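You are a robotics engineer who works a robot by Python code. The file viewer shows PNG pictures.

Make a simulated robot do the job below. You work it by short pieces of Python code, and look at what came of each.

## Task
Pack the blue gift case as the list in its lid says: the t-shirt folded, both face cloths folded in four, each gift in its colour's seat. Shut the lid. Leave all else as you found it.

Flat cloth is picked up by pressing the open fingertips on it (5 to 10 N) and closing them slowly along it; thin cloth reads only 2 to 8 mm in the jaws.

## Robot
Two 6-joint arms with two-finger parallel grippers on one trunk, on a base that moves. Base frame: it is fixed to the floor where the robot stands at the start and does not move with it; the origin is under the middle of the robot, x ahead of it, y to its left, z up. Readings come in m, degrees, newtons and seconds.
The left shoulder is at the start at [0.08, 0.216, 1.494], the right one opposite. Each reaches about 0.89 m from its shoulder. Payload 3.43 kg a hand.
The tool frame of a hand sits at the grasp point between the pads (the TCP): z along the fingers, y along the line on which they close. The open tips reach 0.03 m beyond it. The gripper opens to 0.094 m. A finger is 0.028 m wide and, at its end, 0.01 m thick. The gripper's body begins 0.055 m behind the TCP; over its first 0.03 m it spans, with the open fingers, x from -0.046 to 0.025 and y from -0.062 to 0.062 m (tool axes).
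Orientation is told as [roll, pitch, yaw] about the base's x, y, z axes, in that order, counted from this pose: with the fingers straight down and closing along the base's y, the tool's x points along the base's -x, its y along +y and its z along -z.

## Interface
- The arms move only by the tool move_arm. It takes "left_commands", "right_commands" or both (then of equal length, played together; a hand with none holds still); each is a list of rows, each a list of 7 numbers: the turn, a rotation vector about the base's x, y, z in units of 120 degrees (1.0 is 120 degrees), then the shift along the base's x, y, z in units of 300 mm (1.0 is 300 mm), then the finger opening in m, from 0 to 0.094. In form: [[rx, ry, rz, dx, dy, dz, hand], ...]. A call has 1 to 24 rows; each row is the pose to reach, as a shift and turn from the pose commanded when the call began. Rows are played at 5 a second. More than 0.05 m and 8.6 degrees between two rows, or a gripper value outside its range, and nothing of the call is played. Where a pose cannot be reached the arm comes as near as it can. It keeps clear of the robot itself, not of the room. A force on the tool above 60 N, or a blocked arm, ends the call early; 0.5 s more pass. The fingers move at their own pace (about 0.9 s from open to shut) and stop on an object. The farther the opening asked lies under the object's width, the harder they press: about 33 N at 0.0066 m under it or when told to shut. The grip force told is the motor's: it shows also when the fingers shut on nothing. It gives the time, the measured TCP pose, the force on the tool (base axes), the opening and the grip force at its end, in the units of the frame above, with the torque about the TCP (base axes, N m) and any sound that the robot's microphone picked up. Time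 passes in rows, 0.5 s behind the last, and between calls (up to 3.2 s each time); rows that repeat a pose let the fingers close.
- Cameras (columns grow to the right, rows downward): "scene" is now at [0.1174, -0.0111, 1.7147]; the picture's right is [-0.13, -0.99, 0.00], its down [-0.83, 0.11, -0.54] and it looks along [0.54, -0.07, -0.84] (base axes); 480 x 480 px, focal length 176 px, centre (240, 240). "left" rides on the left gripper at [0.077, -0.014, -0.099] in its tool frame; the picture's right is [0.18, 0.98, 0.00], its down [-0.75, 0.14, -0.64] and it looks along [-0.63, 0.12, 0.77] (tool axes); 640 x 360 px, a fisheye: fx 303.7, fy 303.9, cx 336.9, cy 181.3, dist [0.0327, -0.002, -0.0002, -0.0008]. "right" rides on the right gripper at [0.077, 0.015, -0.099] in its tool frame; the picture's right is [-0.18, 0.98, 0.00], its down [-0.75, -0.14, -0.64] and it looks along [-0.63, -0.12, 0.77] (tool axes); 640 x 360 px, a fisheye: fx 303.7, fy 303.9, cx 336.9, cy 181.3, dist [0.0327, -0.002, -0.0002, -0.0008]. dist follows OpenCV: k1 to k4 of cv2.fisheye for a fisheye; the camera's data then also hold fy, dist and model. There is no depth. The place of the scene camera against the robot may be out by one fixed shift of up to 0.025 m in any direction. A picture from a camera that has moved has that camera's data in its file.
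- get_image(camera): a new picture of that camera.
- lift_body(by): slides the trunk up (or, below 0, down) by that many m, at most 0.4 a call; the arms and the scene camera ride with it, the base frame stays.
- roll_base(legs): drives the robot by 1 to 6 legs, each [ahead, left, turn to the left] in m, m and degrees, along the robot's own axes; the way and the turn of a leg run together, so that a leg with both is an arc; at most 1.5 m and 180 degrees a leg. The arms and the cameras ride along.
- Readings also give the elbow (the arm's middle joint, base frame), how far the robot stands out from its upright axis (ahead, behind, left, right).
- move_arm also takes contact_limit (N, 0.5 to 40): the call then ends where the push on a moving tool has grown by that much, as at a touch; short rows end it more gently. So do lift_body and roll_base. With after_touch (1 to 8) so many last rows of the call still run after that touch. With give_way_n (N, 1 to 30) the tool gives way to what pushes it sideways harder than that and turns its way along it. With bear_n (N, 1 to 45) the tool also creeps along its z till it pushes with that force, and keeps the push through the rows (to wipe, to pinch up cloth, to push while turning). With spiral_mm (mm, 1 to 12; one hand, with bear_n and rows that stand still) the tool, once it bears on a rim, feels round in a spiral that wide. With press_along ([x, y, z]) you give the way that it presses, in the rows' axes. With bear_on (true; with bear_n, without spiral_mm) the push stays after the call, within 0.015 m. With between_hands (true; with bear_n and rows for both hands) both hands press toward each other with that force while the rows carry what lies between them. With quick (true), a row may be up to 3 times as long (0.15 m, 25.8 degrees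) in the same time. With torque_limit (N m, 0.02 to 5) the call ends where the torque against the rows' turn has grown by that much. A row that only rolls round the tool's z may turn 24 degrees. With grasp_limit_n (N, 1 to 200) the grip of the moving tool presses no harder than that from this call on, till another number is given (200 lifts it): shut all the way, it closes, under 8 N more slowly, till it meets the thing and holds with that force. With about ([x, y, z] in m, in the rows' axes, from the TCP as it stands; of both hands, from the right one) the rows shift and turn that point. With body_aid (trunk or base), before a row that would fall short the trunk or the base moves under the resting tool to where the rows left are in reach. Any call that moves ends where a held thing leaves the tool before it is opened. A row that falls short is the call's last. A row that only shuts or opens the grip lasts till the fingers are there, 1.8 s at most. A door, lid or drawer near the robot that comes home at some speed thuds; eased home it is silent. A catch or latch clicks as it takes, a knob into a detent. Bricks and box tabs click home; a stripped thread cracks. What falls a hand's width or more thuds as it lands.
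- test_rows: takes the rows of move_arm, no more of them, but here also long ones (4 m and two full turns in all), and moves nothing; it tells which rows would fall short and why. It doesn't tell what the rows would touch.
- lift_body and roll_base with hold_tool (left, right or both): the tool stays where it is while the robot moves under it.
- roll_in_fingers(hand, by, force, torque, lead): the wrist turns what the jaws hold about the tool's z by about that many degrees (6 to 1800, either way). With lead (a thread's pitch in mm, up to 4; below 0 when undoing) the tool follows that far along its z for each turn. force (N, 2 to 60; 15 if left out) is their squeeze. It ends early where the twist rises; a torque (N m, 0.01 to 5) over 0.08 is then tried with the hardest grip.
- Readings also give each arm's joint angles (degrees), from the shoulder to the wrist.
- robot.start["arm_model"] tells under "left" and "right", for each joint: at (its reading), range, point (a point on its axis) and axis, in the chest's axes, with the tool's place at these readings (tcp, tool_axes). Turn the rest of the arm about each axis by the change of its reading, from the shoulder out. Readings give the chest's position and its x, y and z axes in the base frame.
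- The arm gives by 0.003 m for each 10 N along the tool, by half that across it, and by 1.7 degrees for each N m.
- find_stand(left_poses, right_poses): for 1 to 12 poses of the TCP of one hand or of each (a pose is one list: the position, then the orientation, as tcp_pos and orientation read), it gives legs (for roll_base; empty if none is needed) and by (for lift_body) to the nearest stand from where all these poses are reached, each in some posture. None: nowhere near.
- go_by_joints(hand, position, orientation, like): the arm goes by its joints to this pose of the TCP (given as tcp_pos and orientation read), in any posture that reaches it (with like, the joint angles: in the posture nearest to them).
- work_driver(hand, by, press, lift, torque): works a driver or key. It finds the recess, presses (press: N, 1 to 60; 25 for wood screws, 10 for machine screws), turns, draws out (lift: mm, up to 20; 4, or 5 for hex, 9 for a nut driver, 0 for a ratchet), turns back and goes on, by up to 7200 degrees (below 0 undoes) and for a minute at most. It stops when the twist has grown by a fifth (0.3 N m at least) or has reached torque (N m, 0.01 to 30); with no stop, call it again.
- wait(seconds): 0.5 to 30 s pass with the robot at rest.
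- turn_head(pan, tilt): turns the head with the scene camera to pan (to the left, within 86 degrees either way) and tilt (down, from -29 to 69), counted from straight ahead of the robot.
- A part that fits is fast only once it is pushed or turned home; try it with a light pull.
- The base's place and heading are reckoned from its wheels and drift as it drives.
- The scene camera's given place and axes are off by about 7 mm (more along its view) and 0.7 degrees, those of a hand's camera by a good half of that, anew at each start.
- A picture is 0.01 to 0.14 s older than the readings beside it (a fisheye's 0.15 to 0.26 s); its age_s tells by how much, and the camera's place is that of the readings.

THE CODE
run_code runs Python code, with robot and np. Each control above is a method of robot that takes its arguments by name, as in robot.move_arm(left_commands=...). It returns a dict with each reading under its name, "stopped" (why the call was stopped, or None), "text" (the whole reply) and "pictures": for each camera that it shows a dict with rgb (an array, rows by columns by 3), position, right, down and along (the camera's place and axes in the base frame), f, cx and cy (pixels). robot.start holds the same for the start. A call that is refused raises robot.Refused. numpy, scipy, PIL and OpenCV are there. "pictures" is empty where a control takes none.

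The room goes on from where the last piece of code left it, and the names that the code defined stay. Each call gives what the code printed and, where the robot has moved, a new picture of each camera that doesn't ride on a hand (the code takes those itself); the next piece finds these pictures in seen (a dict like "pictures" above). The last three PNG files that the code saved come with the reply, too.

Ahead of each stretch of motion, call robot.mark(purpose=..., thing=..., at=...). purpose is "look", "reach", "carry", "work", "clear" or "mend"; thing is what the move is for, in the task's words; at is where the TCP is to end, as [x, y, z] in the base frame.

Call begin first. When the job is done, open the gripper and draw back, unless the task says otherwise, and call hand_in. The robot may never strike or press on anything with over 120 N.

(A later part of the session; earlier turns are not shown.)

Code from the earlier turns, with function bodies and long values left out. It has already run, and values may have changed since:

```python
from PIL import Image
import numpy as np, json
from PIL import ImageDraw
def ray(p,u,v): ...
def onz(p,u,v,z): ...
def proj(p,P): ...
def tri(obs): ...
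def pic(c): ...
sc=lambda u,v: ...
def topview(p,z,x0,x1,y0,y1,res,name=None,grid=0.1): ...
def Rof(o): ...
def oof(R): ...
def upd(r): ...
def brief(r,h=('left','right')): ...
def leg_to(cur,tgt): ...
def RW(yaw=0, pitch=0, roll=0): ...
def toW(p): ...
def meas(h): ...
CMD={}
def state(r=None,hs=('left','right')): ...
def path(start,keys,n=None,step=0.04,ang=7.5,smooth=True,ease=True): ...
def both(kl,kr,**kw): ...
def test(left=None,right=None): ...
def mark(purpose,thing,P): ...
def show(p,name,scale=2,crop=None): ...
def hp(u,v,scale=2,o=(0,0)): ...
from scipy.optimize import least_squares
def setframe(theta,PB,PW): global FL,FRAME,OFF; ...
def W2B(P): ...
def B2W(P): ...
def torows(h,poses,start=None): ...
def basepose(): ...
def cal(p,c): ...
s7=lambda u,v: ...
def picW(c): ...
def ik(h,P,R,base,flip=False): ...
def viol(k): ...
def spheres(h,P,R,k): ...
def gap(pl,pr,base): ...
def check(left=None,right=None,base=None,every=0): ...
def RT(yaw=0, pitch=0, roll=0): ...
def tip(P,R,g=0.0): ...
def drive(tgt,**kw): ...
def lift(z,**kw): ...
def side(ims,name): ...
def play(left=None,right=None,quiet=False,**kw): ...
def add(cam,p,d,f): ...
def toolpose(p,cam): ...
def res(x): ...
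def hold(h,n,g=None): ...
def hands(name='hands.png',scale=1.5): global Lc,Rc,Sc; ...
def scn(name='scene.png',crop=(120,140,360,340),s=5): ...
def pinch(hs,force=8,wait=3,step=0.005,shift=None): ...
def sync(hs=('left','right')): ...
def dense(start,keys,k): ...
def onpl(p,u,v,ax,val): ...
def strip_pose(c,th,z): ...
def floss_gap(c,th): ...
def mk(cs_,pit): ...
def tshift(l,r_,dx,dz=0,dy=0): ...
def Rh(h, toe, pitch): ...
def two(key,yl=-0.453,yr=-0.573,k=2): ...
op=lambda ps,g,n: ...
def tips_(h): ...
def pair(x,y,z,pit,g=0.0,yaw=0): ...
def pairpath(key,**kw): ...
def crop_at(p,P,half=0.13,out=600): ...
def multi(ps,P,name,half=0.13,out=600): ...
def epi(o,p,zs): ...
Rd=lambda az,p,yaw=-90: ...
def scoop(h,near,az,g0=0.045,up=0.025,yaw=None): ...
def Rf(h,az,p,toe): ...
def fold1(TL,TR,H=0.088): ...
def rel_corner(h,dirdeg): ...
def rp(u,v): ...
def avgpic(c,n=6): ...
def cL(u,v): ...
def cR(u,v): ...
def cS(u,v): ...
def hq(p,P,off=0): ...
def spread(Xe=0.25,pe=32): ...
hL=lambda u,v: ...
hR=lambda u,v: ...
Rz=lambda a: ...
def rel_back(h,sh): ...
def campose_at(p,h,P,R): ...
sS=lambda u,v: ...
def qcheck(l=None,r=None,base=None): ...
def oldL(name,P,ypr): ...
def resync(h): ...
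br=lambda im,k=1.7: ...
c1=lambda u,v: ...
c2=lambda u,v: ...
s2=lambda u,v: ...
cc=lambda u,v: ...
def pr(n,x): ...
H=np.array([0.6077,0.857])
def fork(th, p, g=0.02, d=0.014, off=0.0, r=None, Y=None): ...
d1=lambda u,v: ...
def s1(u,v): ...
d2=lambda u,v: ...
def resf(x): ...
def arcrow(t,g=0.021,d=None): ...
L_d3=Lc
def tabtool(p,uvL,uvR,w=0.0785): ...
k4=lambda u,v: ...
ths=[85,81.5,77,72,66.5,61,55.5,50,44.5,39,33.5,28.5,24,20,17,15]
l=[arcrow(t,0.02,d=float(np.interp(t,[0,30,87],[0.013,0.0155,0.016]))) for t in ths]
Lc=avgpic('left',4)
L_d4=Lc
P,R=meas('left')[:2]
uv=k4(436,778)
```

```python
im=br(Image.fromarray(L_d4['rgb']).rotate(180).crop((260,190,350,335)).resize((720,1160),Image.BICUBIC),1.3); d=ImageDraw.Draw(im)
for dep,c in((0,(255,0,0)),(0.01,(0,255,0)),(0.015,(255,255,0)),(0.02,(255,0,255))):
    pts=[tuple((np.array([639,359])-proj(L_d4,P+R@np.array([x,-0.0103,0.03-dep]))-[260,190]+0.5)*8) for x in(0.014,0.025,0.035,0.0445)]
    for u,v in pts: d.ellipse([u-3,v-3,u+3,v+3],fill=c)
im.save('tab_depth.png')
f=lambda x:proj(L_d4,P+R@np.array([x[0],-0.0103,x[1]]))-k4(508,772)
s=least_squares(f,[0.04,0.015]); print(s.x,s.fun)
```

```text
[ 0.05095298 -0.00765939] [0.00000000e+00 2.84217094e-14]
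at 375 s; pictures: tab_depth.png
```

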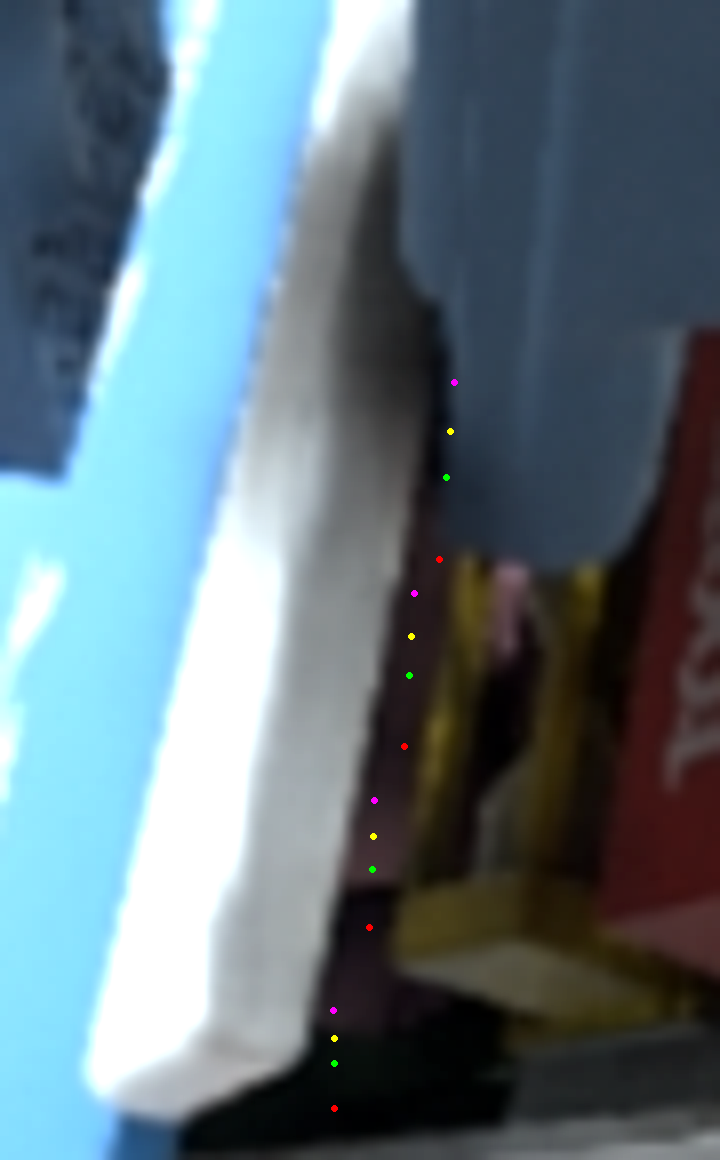

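```python
l=[arcrow(t,0.02,d=float(np.interp(t,[0,15],[0.0115,0.0143]))) for t in(12.5,10,7.5,5,3,1.5,0.5,-0.5,-1.2,-1.9)]
print(check(l,None))
mark('work','lid of the gift case',l[-1][0]); r=play(l,contact_limit=8); print([ln for ln in r['text'].split('\n') if 'sound' in ln.lower() or 'stop' in ln.lower() or 'click' in ln.lower()]); hands('hands_d5.png'); Rc=avgpic('right',6); Lc=avgpic('left',4)
side([br(Image.fromarray(Lc['rgb']).rotate(180).crop((170,130,430,360)).resize((780,690),Image.BICUBIC),1.3),br(Image.fromarray(Rc['rgb']).rotate(180).crop((215,140,475,260)).resize((1120,517),Image.BICUBIC),1.3)],'tab_d5.png')
```

```text
worst violation L -24.5 R -9.5, gap 0.310
[np.float64(-24.495579541653683), np.float64(-9.512839841827528), np.float64(0.3097592350543769)]
t 379.6 stopped: stopped in row 10 (left hand): the force on the tool changed by as much as was asked; the commanded pose now lies on the row's line, as far along as the tool got ['heard: click']
  left [ 0.2637 -0.0307  0.8678] yaw -91.0 pitch -0.0 roll 60.3 F [-0.3  0.4  1.8] w 0.0196 ff 0.7 q [19.0, -25.3, 0.0, 102.3, 44.7, -24.9, -142.1]
['heard: click', "stopped in row 10 (left hand): the force on the tool changed by as much as was asked; the commanded pose now lies on the row's line, as far along as the tool got"]
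at 380 s; pictures: scene, hands_d5.png, tab_d5.png
```

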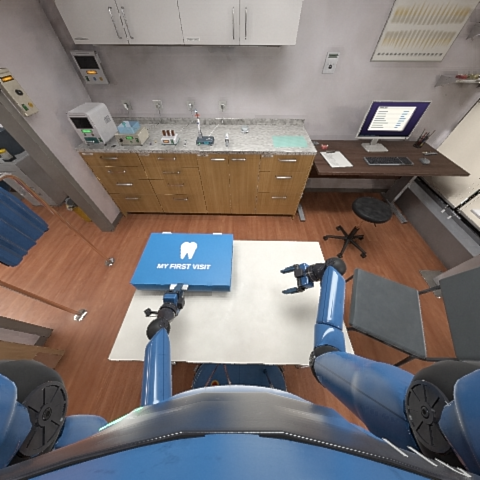

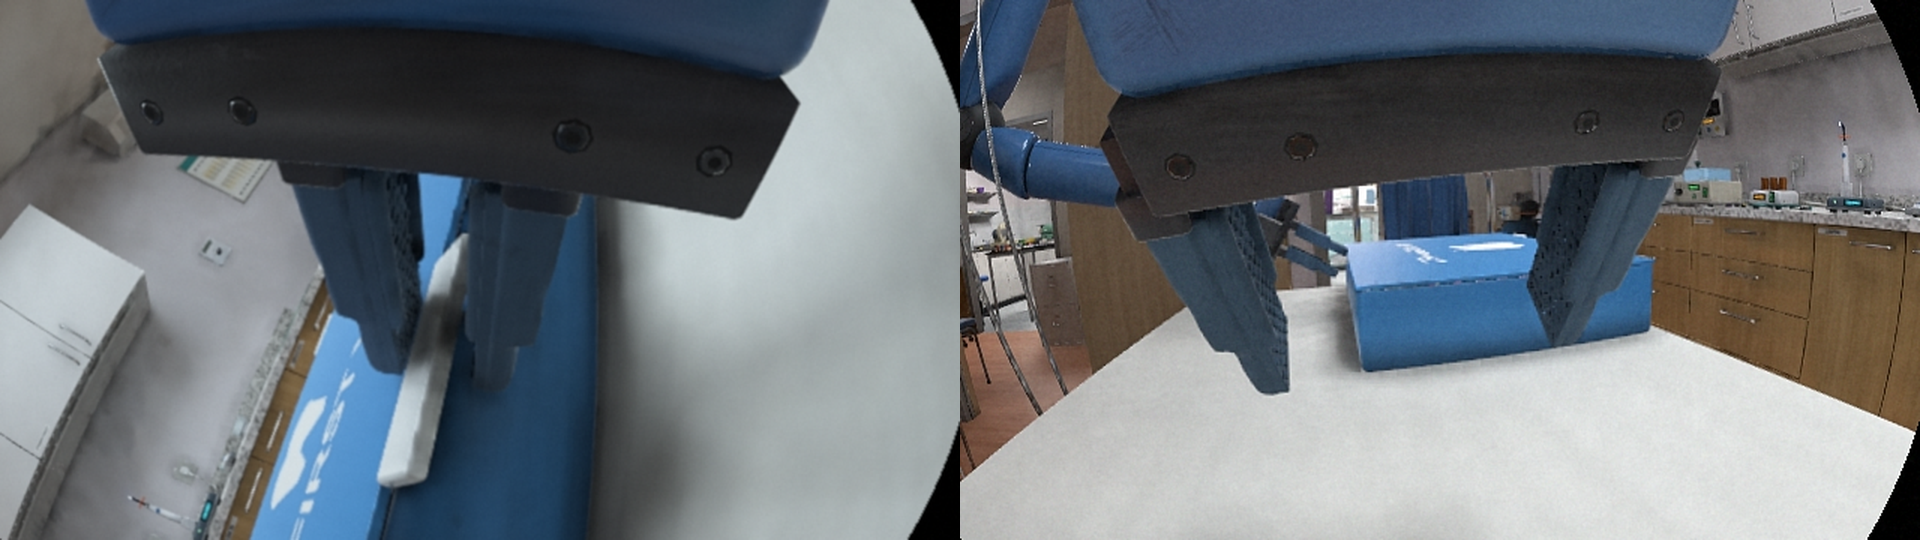

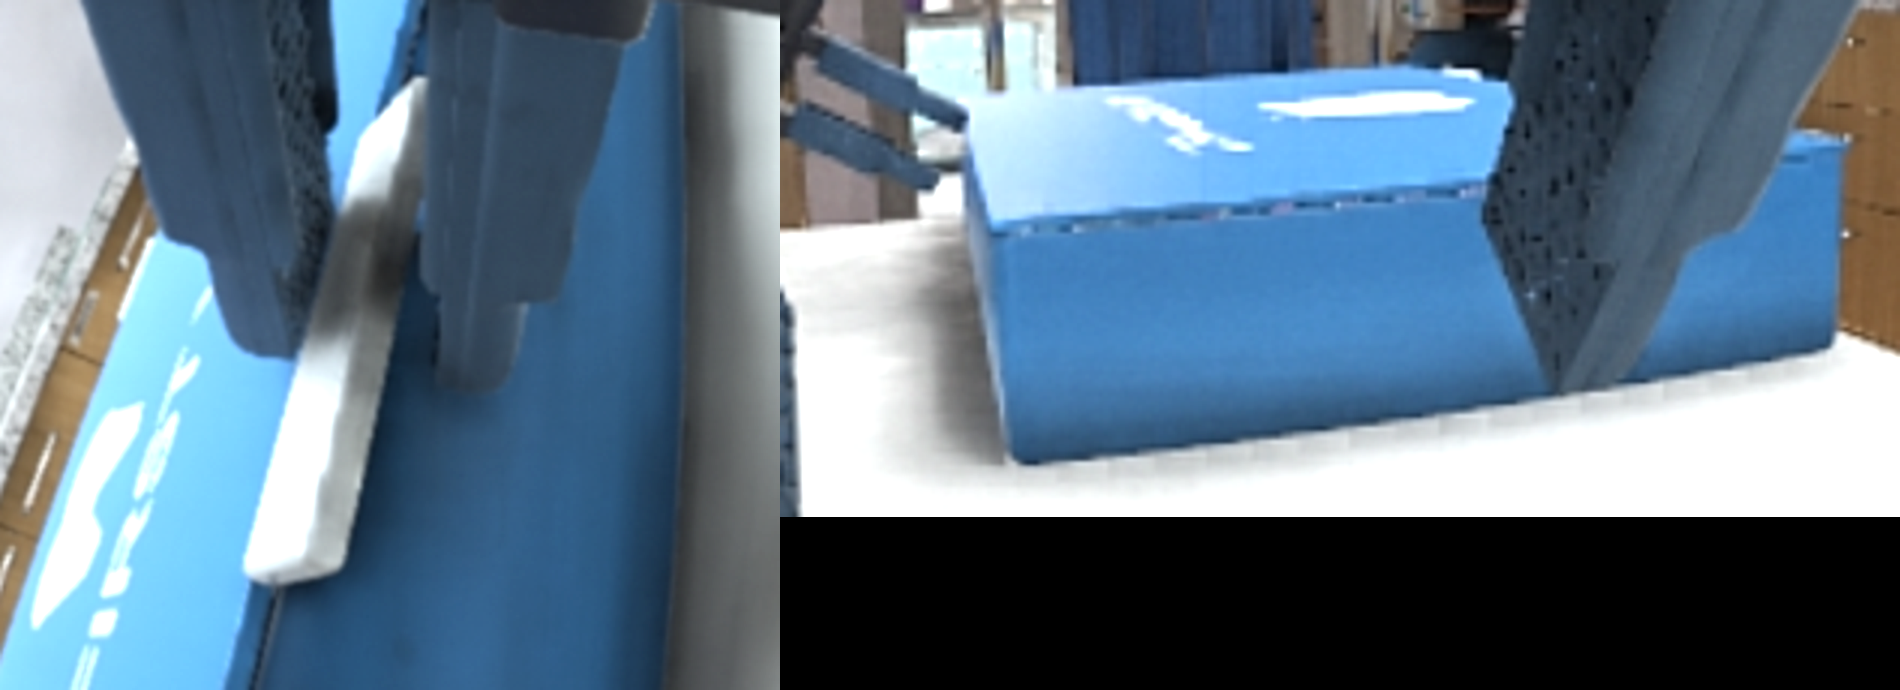

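```python
resync('left'); s=tips_('left'); R0=CMD['left'][1]
l=[tip(s+[-0.003,0,0.001],R0,0.03),tip(s+[-0.012,0,0.002],R0,0.034),tip(s+[-0.026,0,0.003],R0,0.04)]
l+=path(l[-1],[tip((0.235,-0.032,0.875),RT(-91,48),0.065),tip((0.205,-0.034,0.915),RT(-90,28),0.085)],n=7)
print(check(l,None,every=3)); t=test(l,None); print(t)
if 'every row is in reach' in t:
    mark('clear','lid of the gift case',l[-1][0]); play(l); hands('hands_end.png'); Sc=avgpic('scene',4); show(Sc,'scene_end.png',4,(90,200,380,400))
```

```text
0 [ 0.26 -0.03  0.87] [ 19. -26. 103. -45. -25. 143.] 0.483 | [ 0.3  -0.52  0.91] [  21.    5.   91.   42. -103. -102.] 0.532 gap 0.310 el z 1.08 1.06
3 [ 0.23 -0.03  0.88] [ 22. -30. 109. -39. -30. 138.] 0.456 | [ 0.3  -0.52  0.91] [  21.    5.   91.   42. -103. -102.] 0.532 gap 0.304 el z 1.09 1.06
6 [ 0.2  -0.03  0.91] [ 19. -31. 123. -16. -53. 115.] 0.392 | [ 0.3  -0.52  0.91] [  21.    5.   91.   42. -103. -102.] 0.532 gap 0.307 el z 1.09 1.06
9 [ 0.19 -0.03  0.94] [ 16. -27. 131.  -8. -77. 106.] 0.351 | [ 0.3  -0.52  0.91] [  21.    5.   91.   42. -103. -102.] 0.532 gap 0.312 el z 1.08 1.06
worst violation L -13.9 R -9.5, gap 0.304
[np.float64(-13.925519107532608), np.float64(-9.541169308522896), np.float64(0.30400065798026)]
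left hand would fall short: row 2, 3, 4, 5, 6, 7, 8, 9, 10 (row 2: the arm would meet the robot's body; short by 0.005 m and 0.0 degrees; another posture of the arm reaches the last pose; with body_aid the robot looks for a place from which the rows are in reach)
at 380 s; pictures: scene
```

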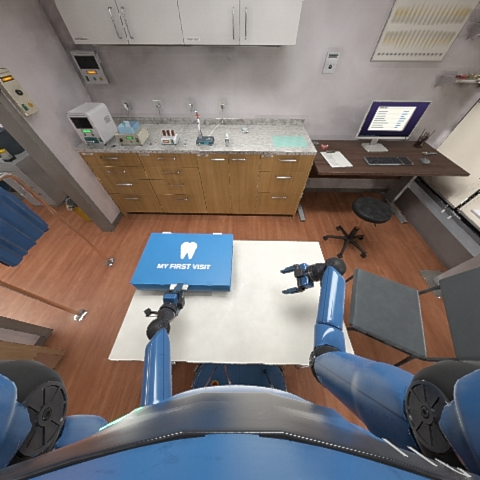

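```python
l=[tip(s+[-0.002,-0.005,0.002],RT(-91,59),0.03),tip(s+[-0.012,-0.018,0.003],RT(-91,57),0.036),tip(s+[-0.027,-0.034,0.004],RT(-91,54),0.042)]
l+=path(l[-1],[tip((0.235,-0.095,0.876),RT(-91,42),0.065),tip((0.205,-0.12,0.915),RT(-90,24),0.085)],n=7)
print(check(l,None)); t=test(l,None); print(t)
if 'every row is in reach' in t:
    mark('clear','lid of the gift case',l[-1][0]); play(l); hands('hands_end.png'); Sc=avgpic('scene',4); show(Sc,'scene_end.png',4,(90,200,380,400))
```

```text
worst violation L -13.8 R -9.5, gap 0.312
[np.float64(-13.849473513159722), np.float64(-9.541169308522896), np.float64(0.3118723636234424)]
every row is in reach
t 382.0 stopped: None []
  left [ 0.1921 -0.1198  0.9423] yaw -90.1 pitch -0.2 roll 23.9 F [-0.6  1.  -1. ] w 0.0848 ff 0.0 q [-10.0, -24.9, 0.0, 131.3, -4.2, -82.8, -80.5]
at 382 s; pictures: scene, hands_end.png, scene_end.png
```

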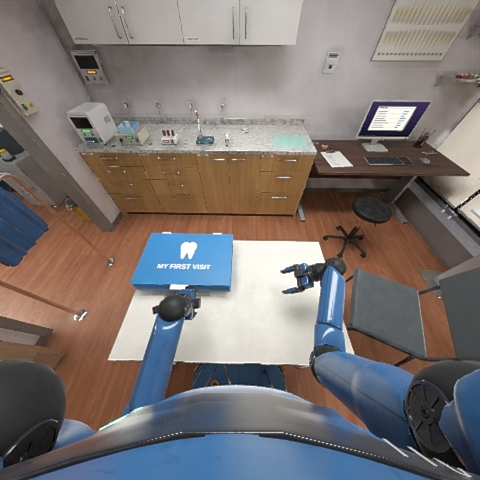

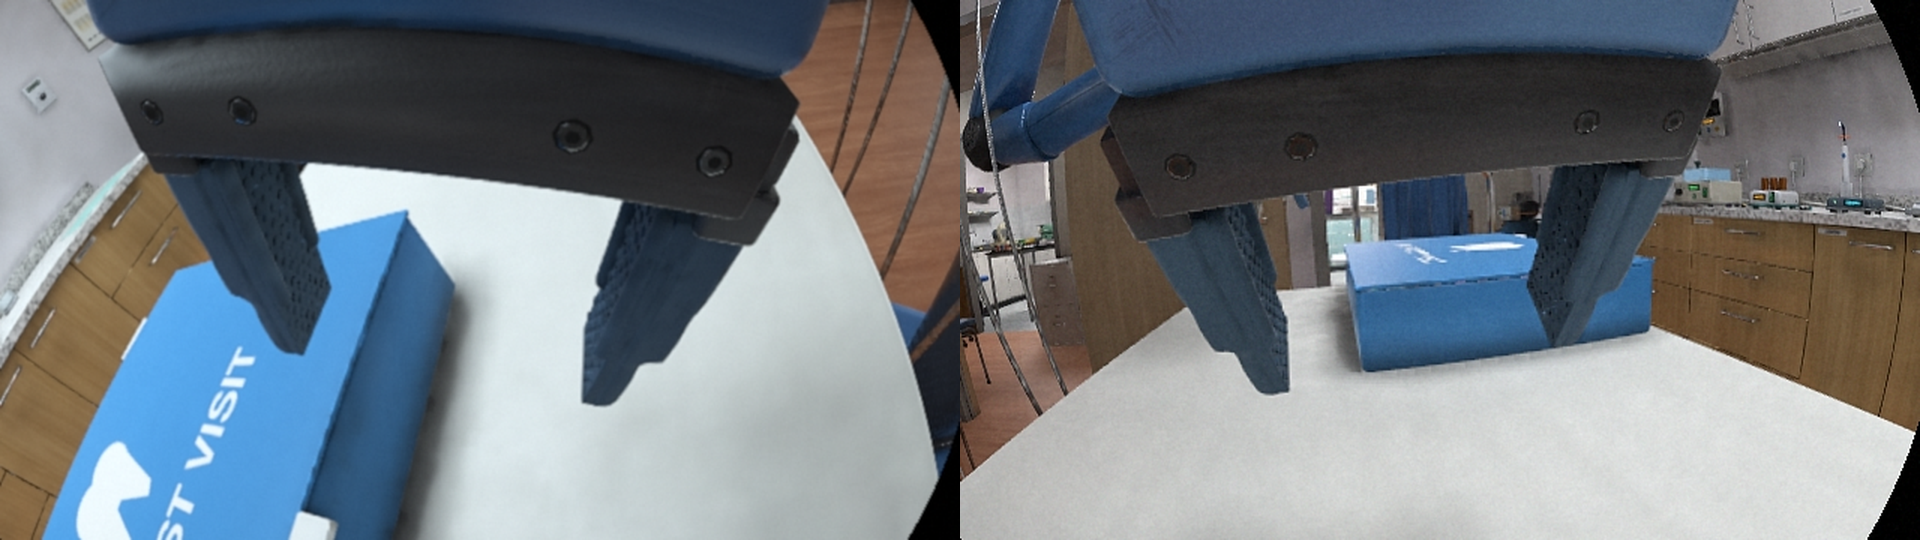

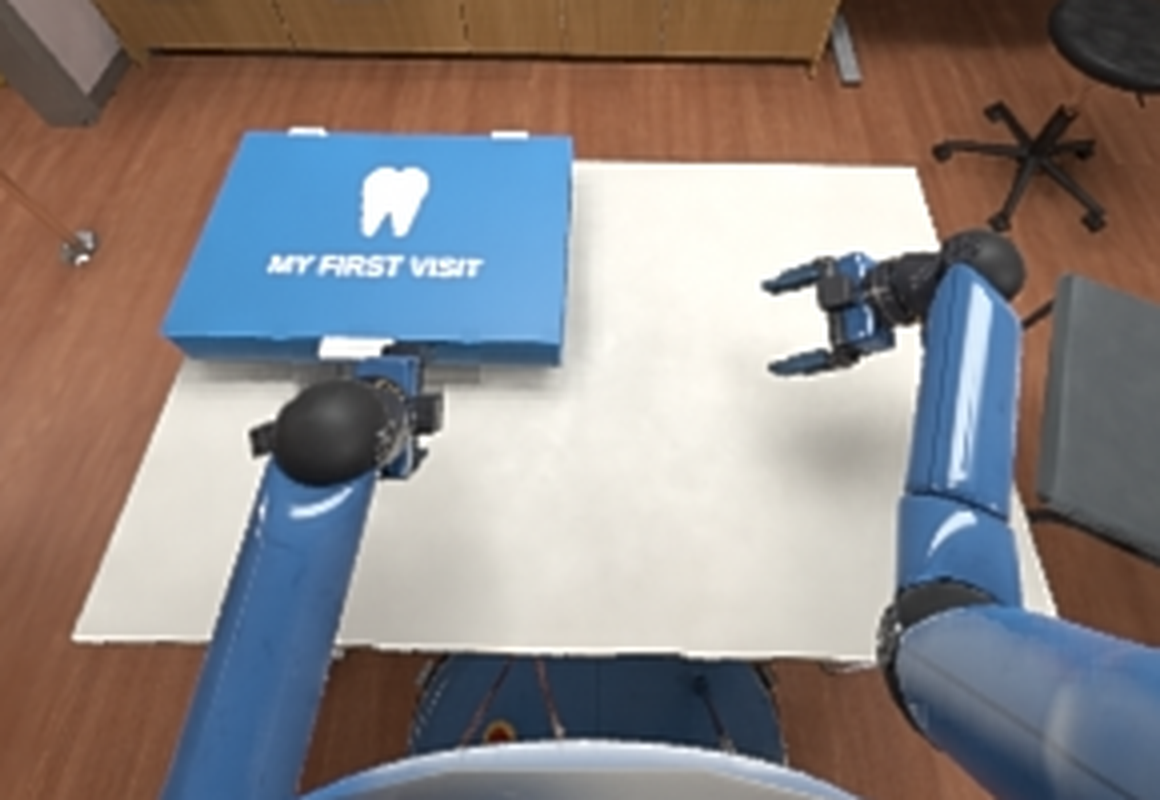

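Request:
hand_in()

```text
Handed in.
```

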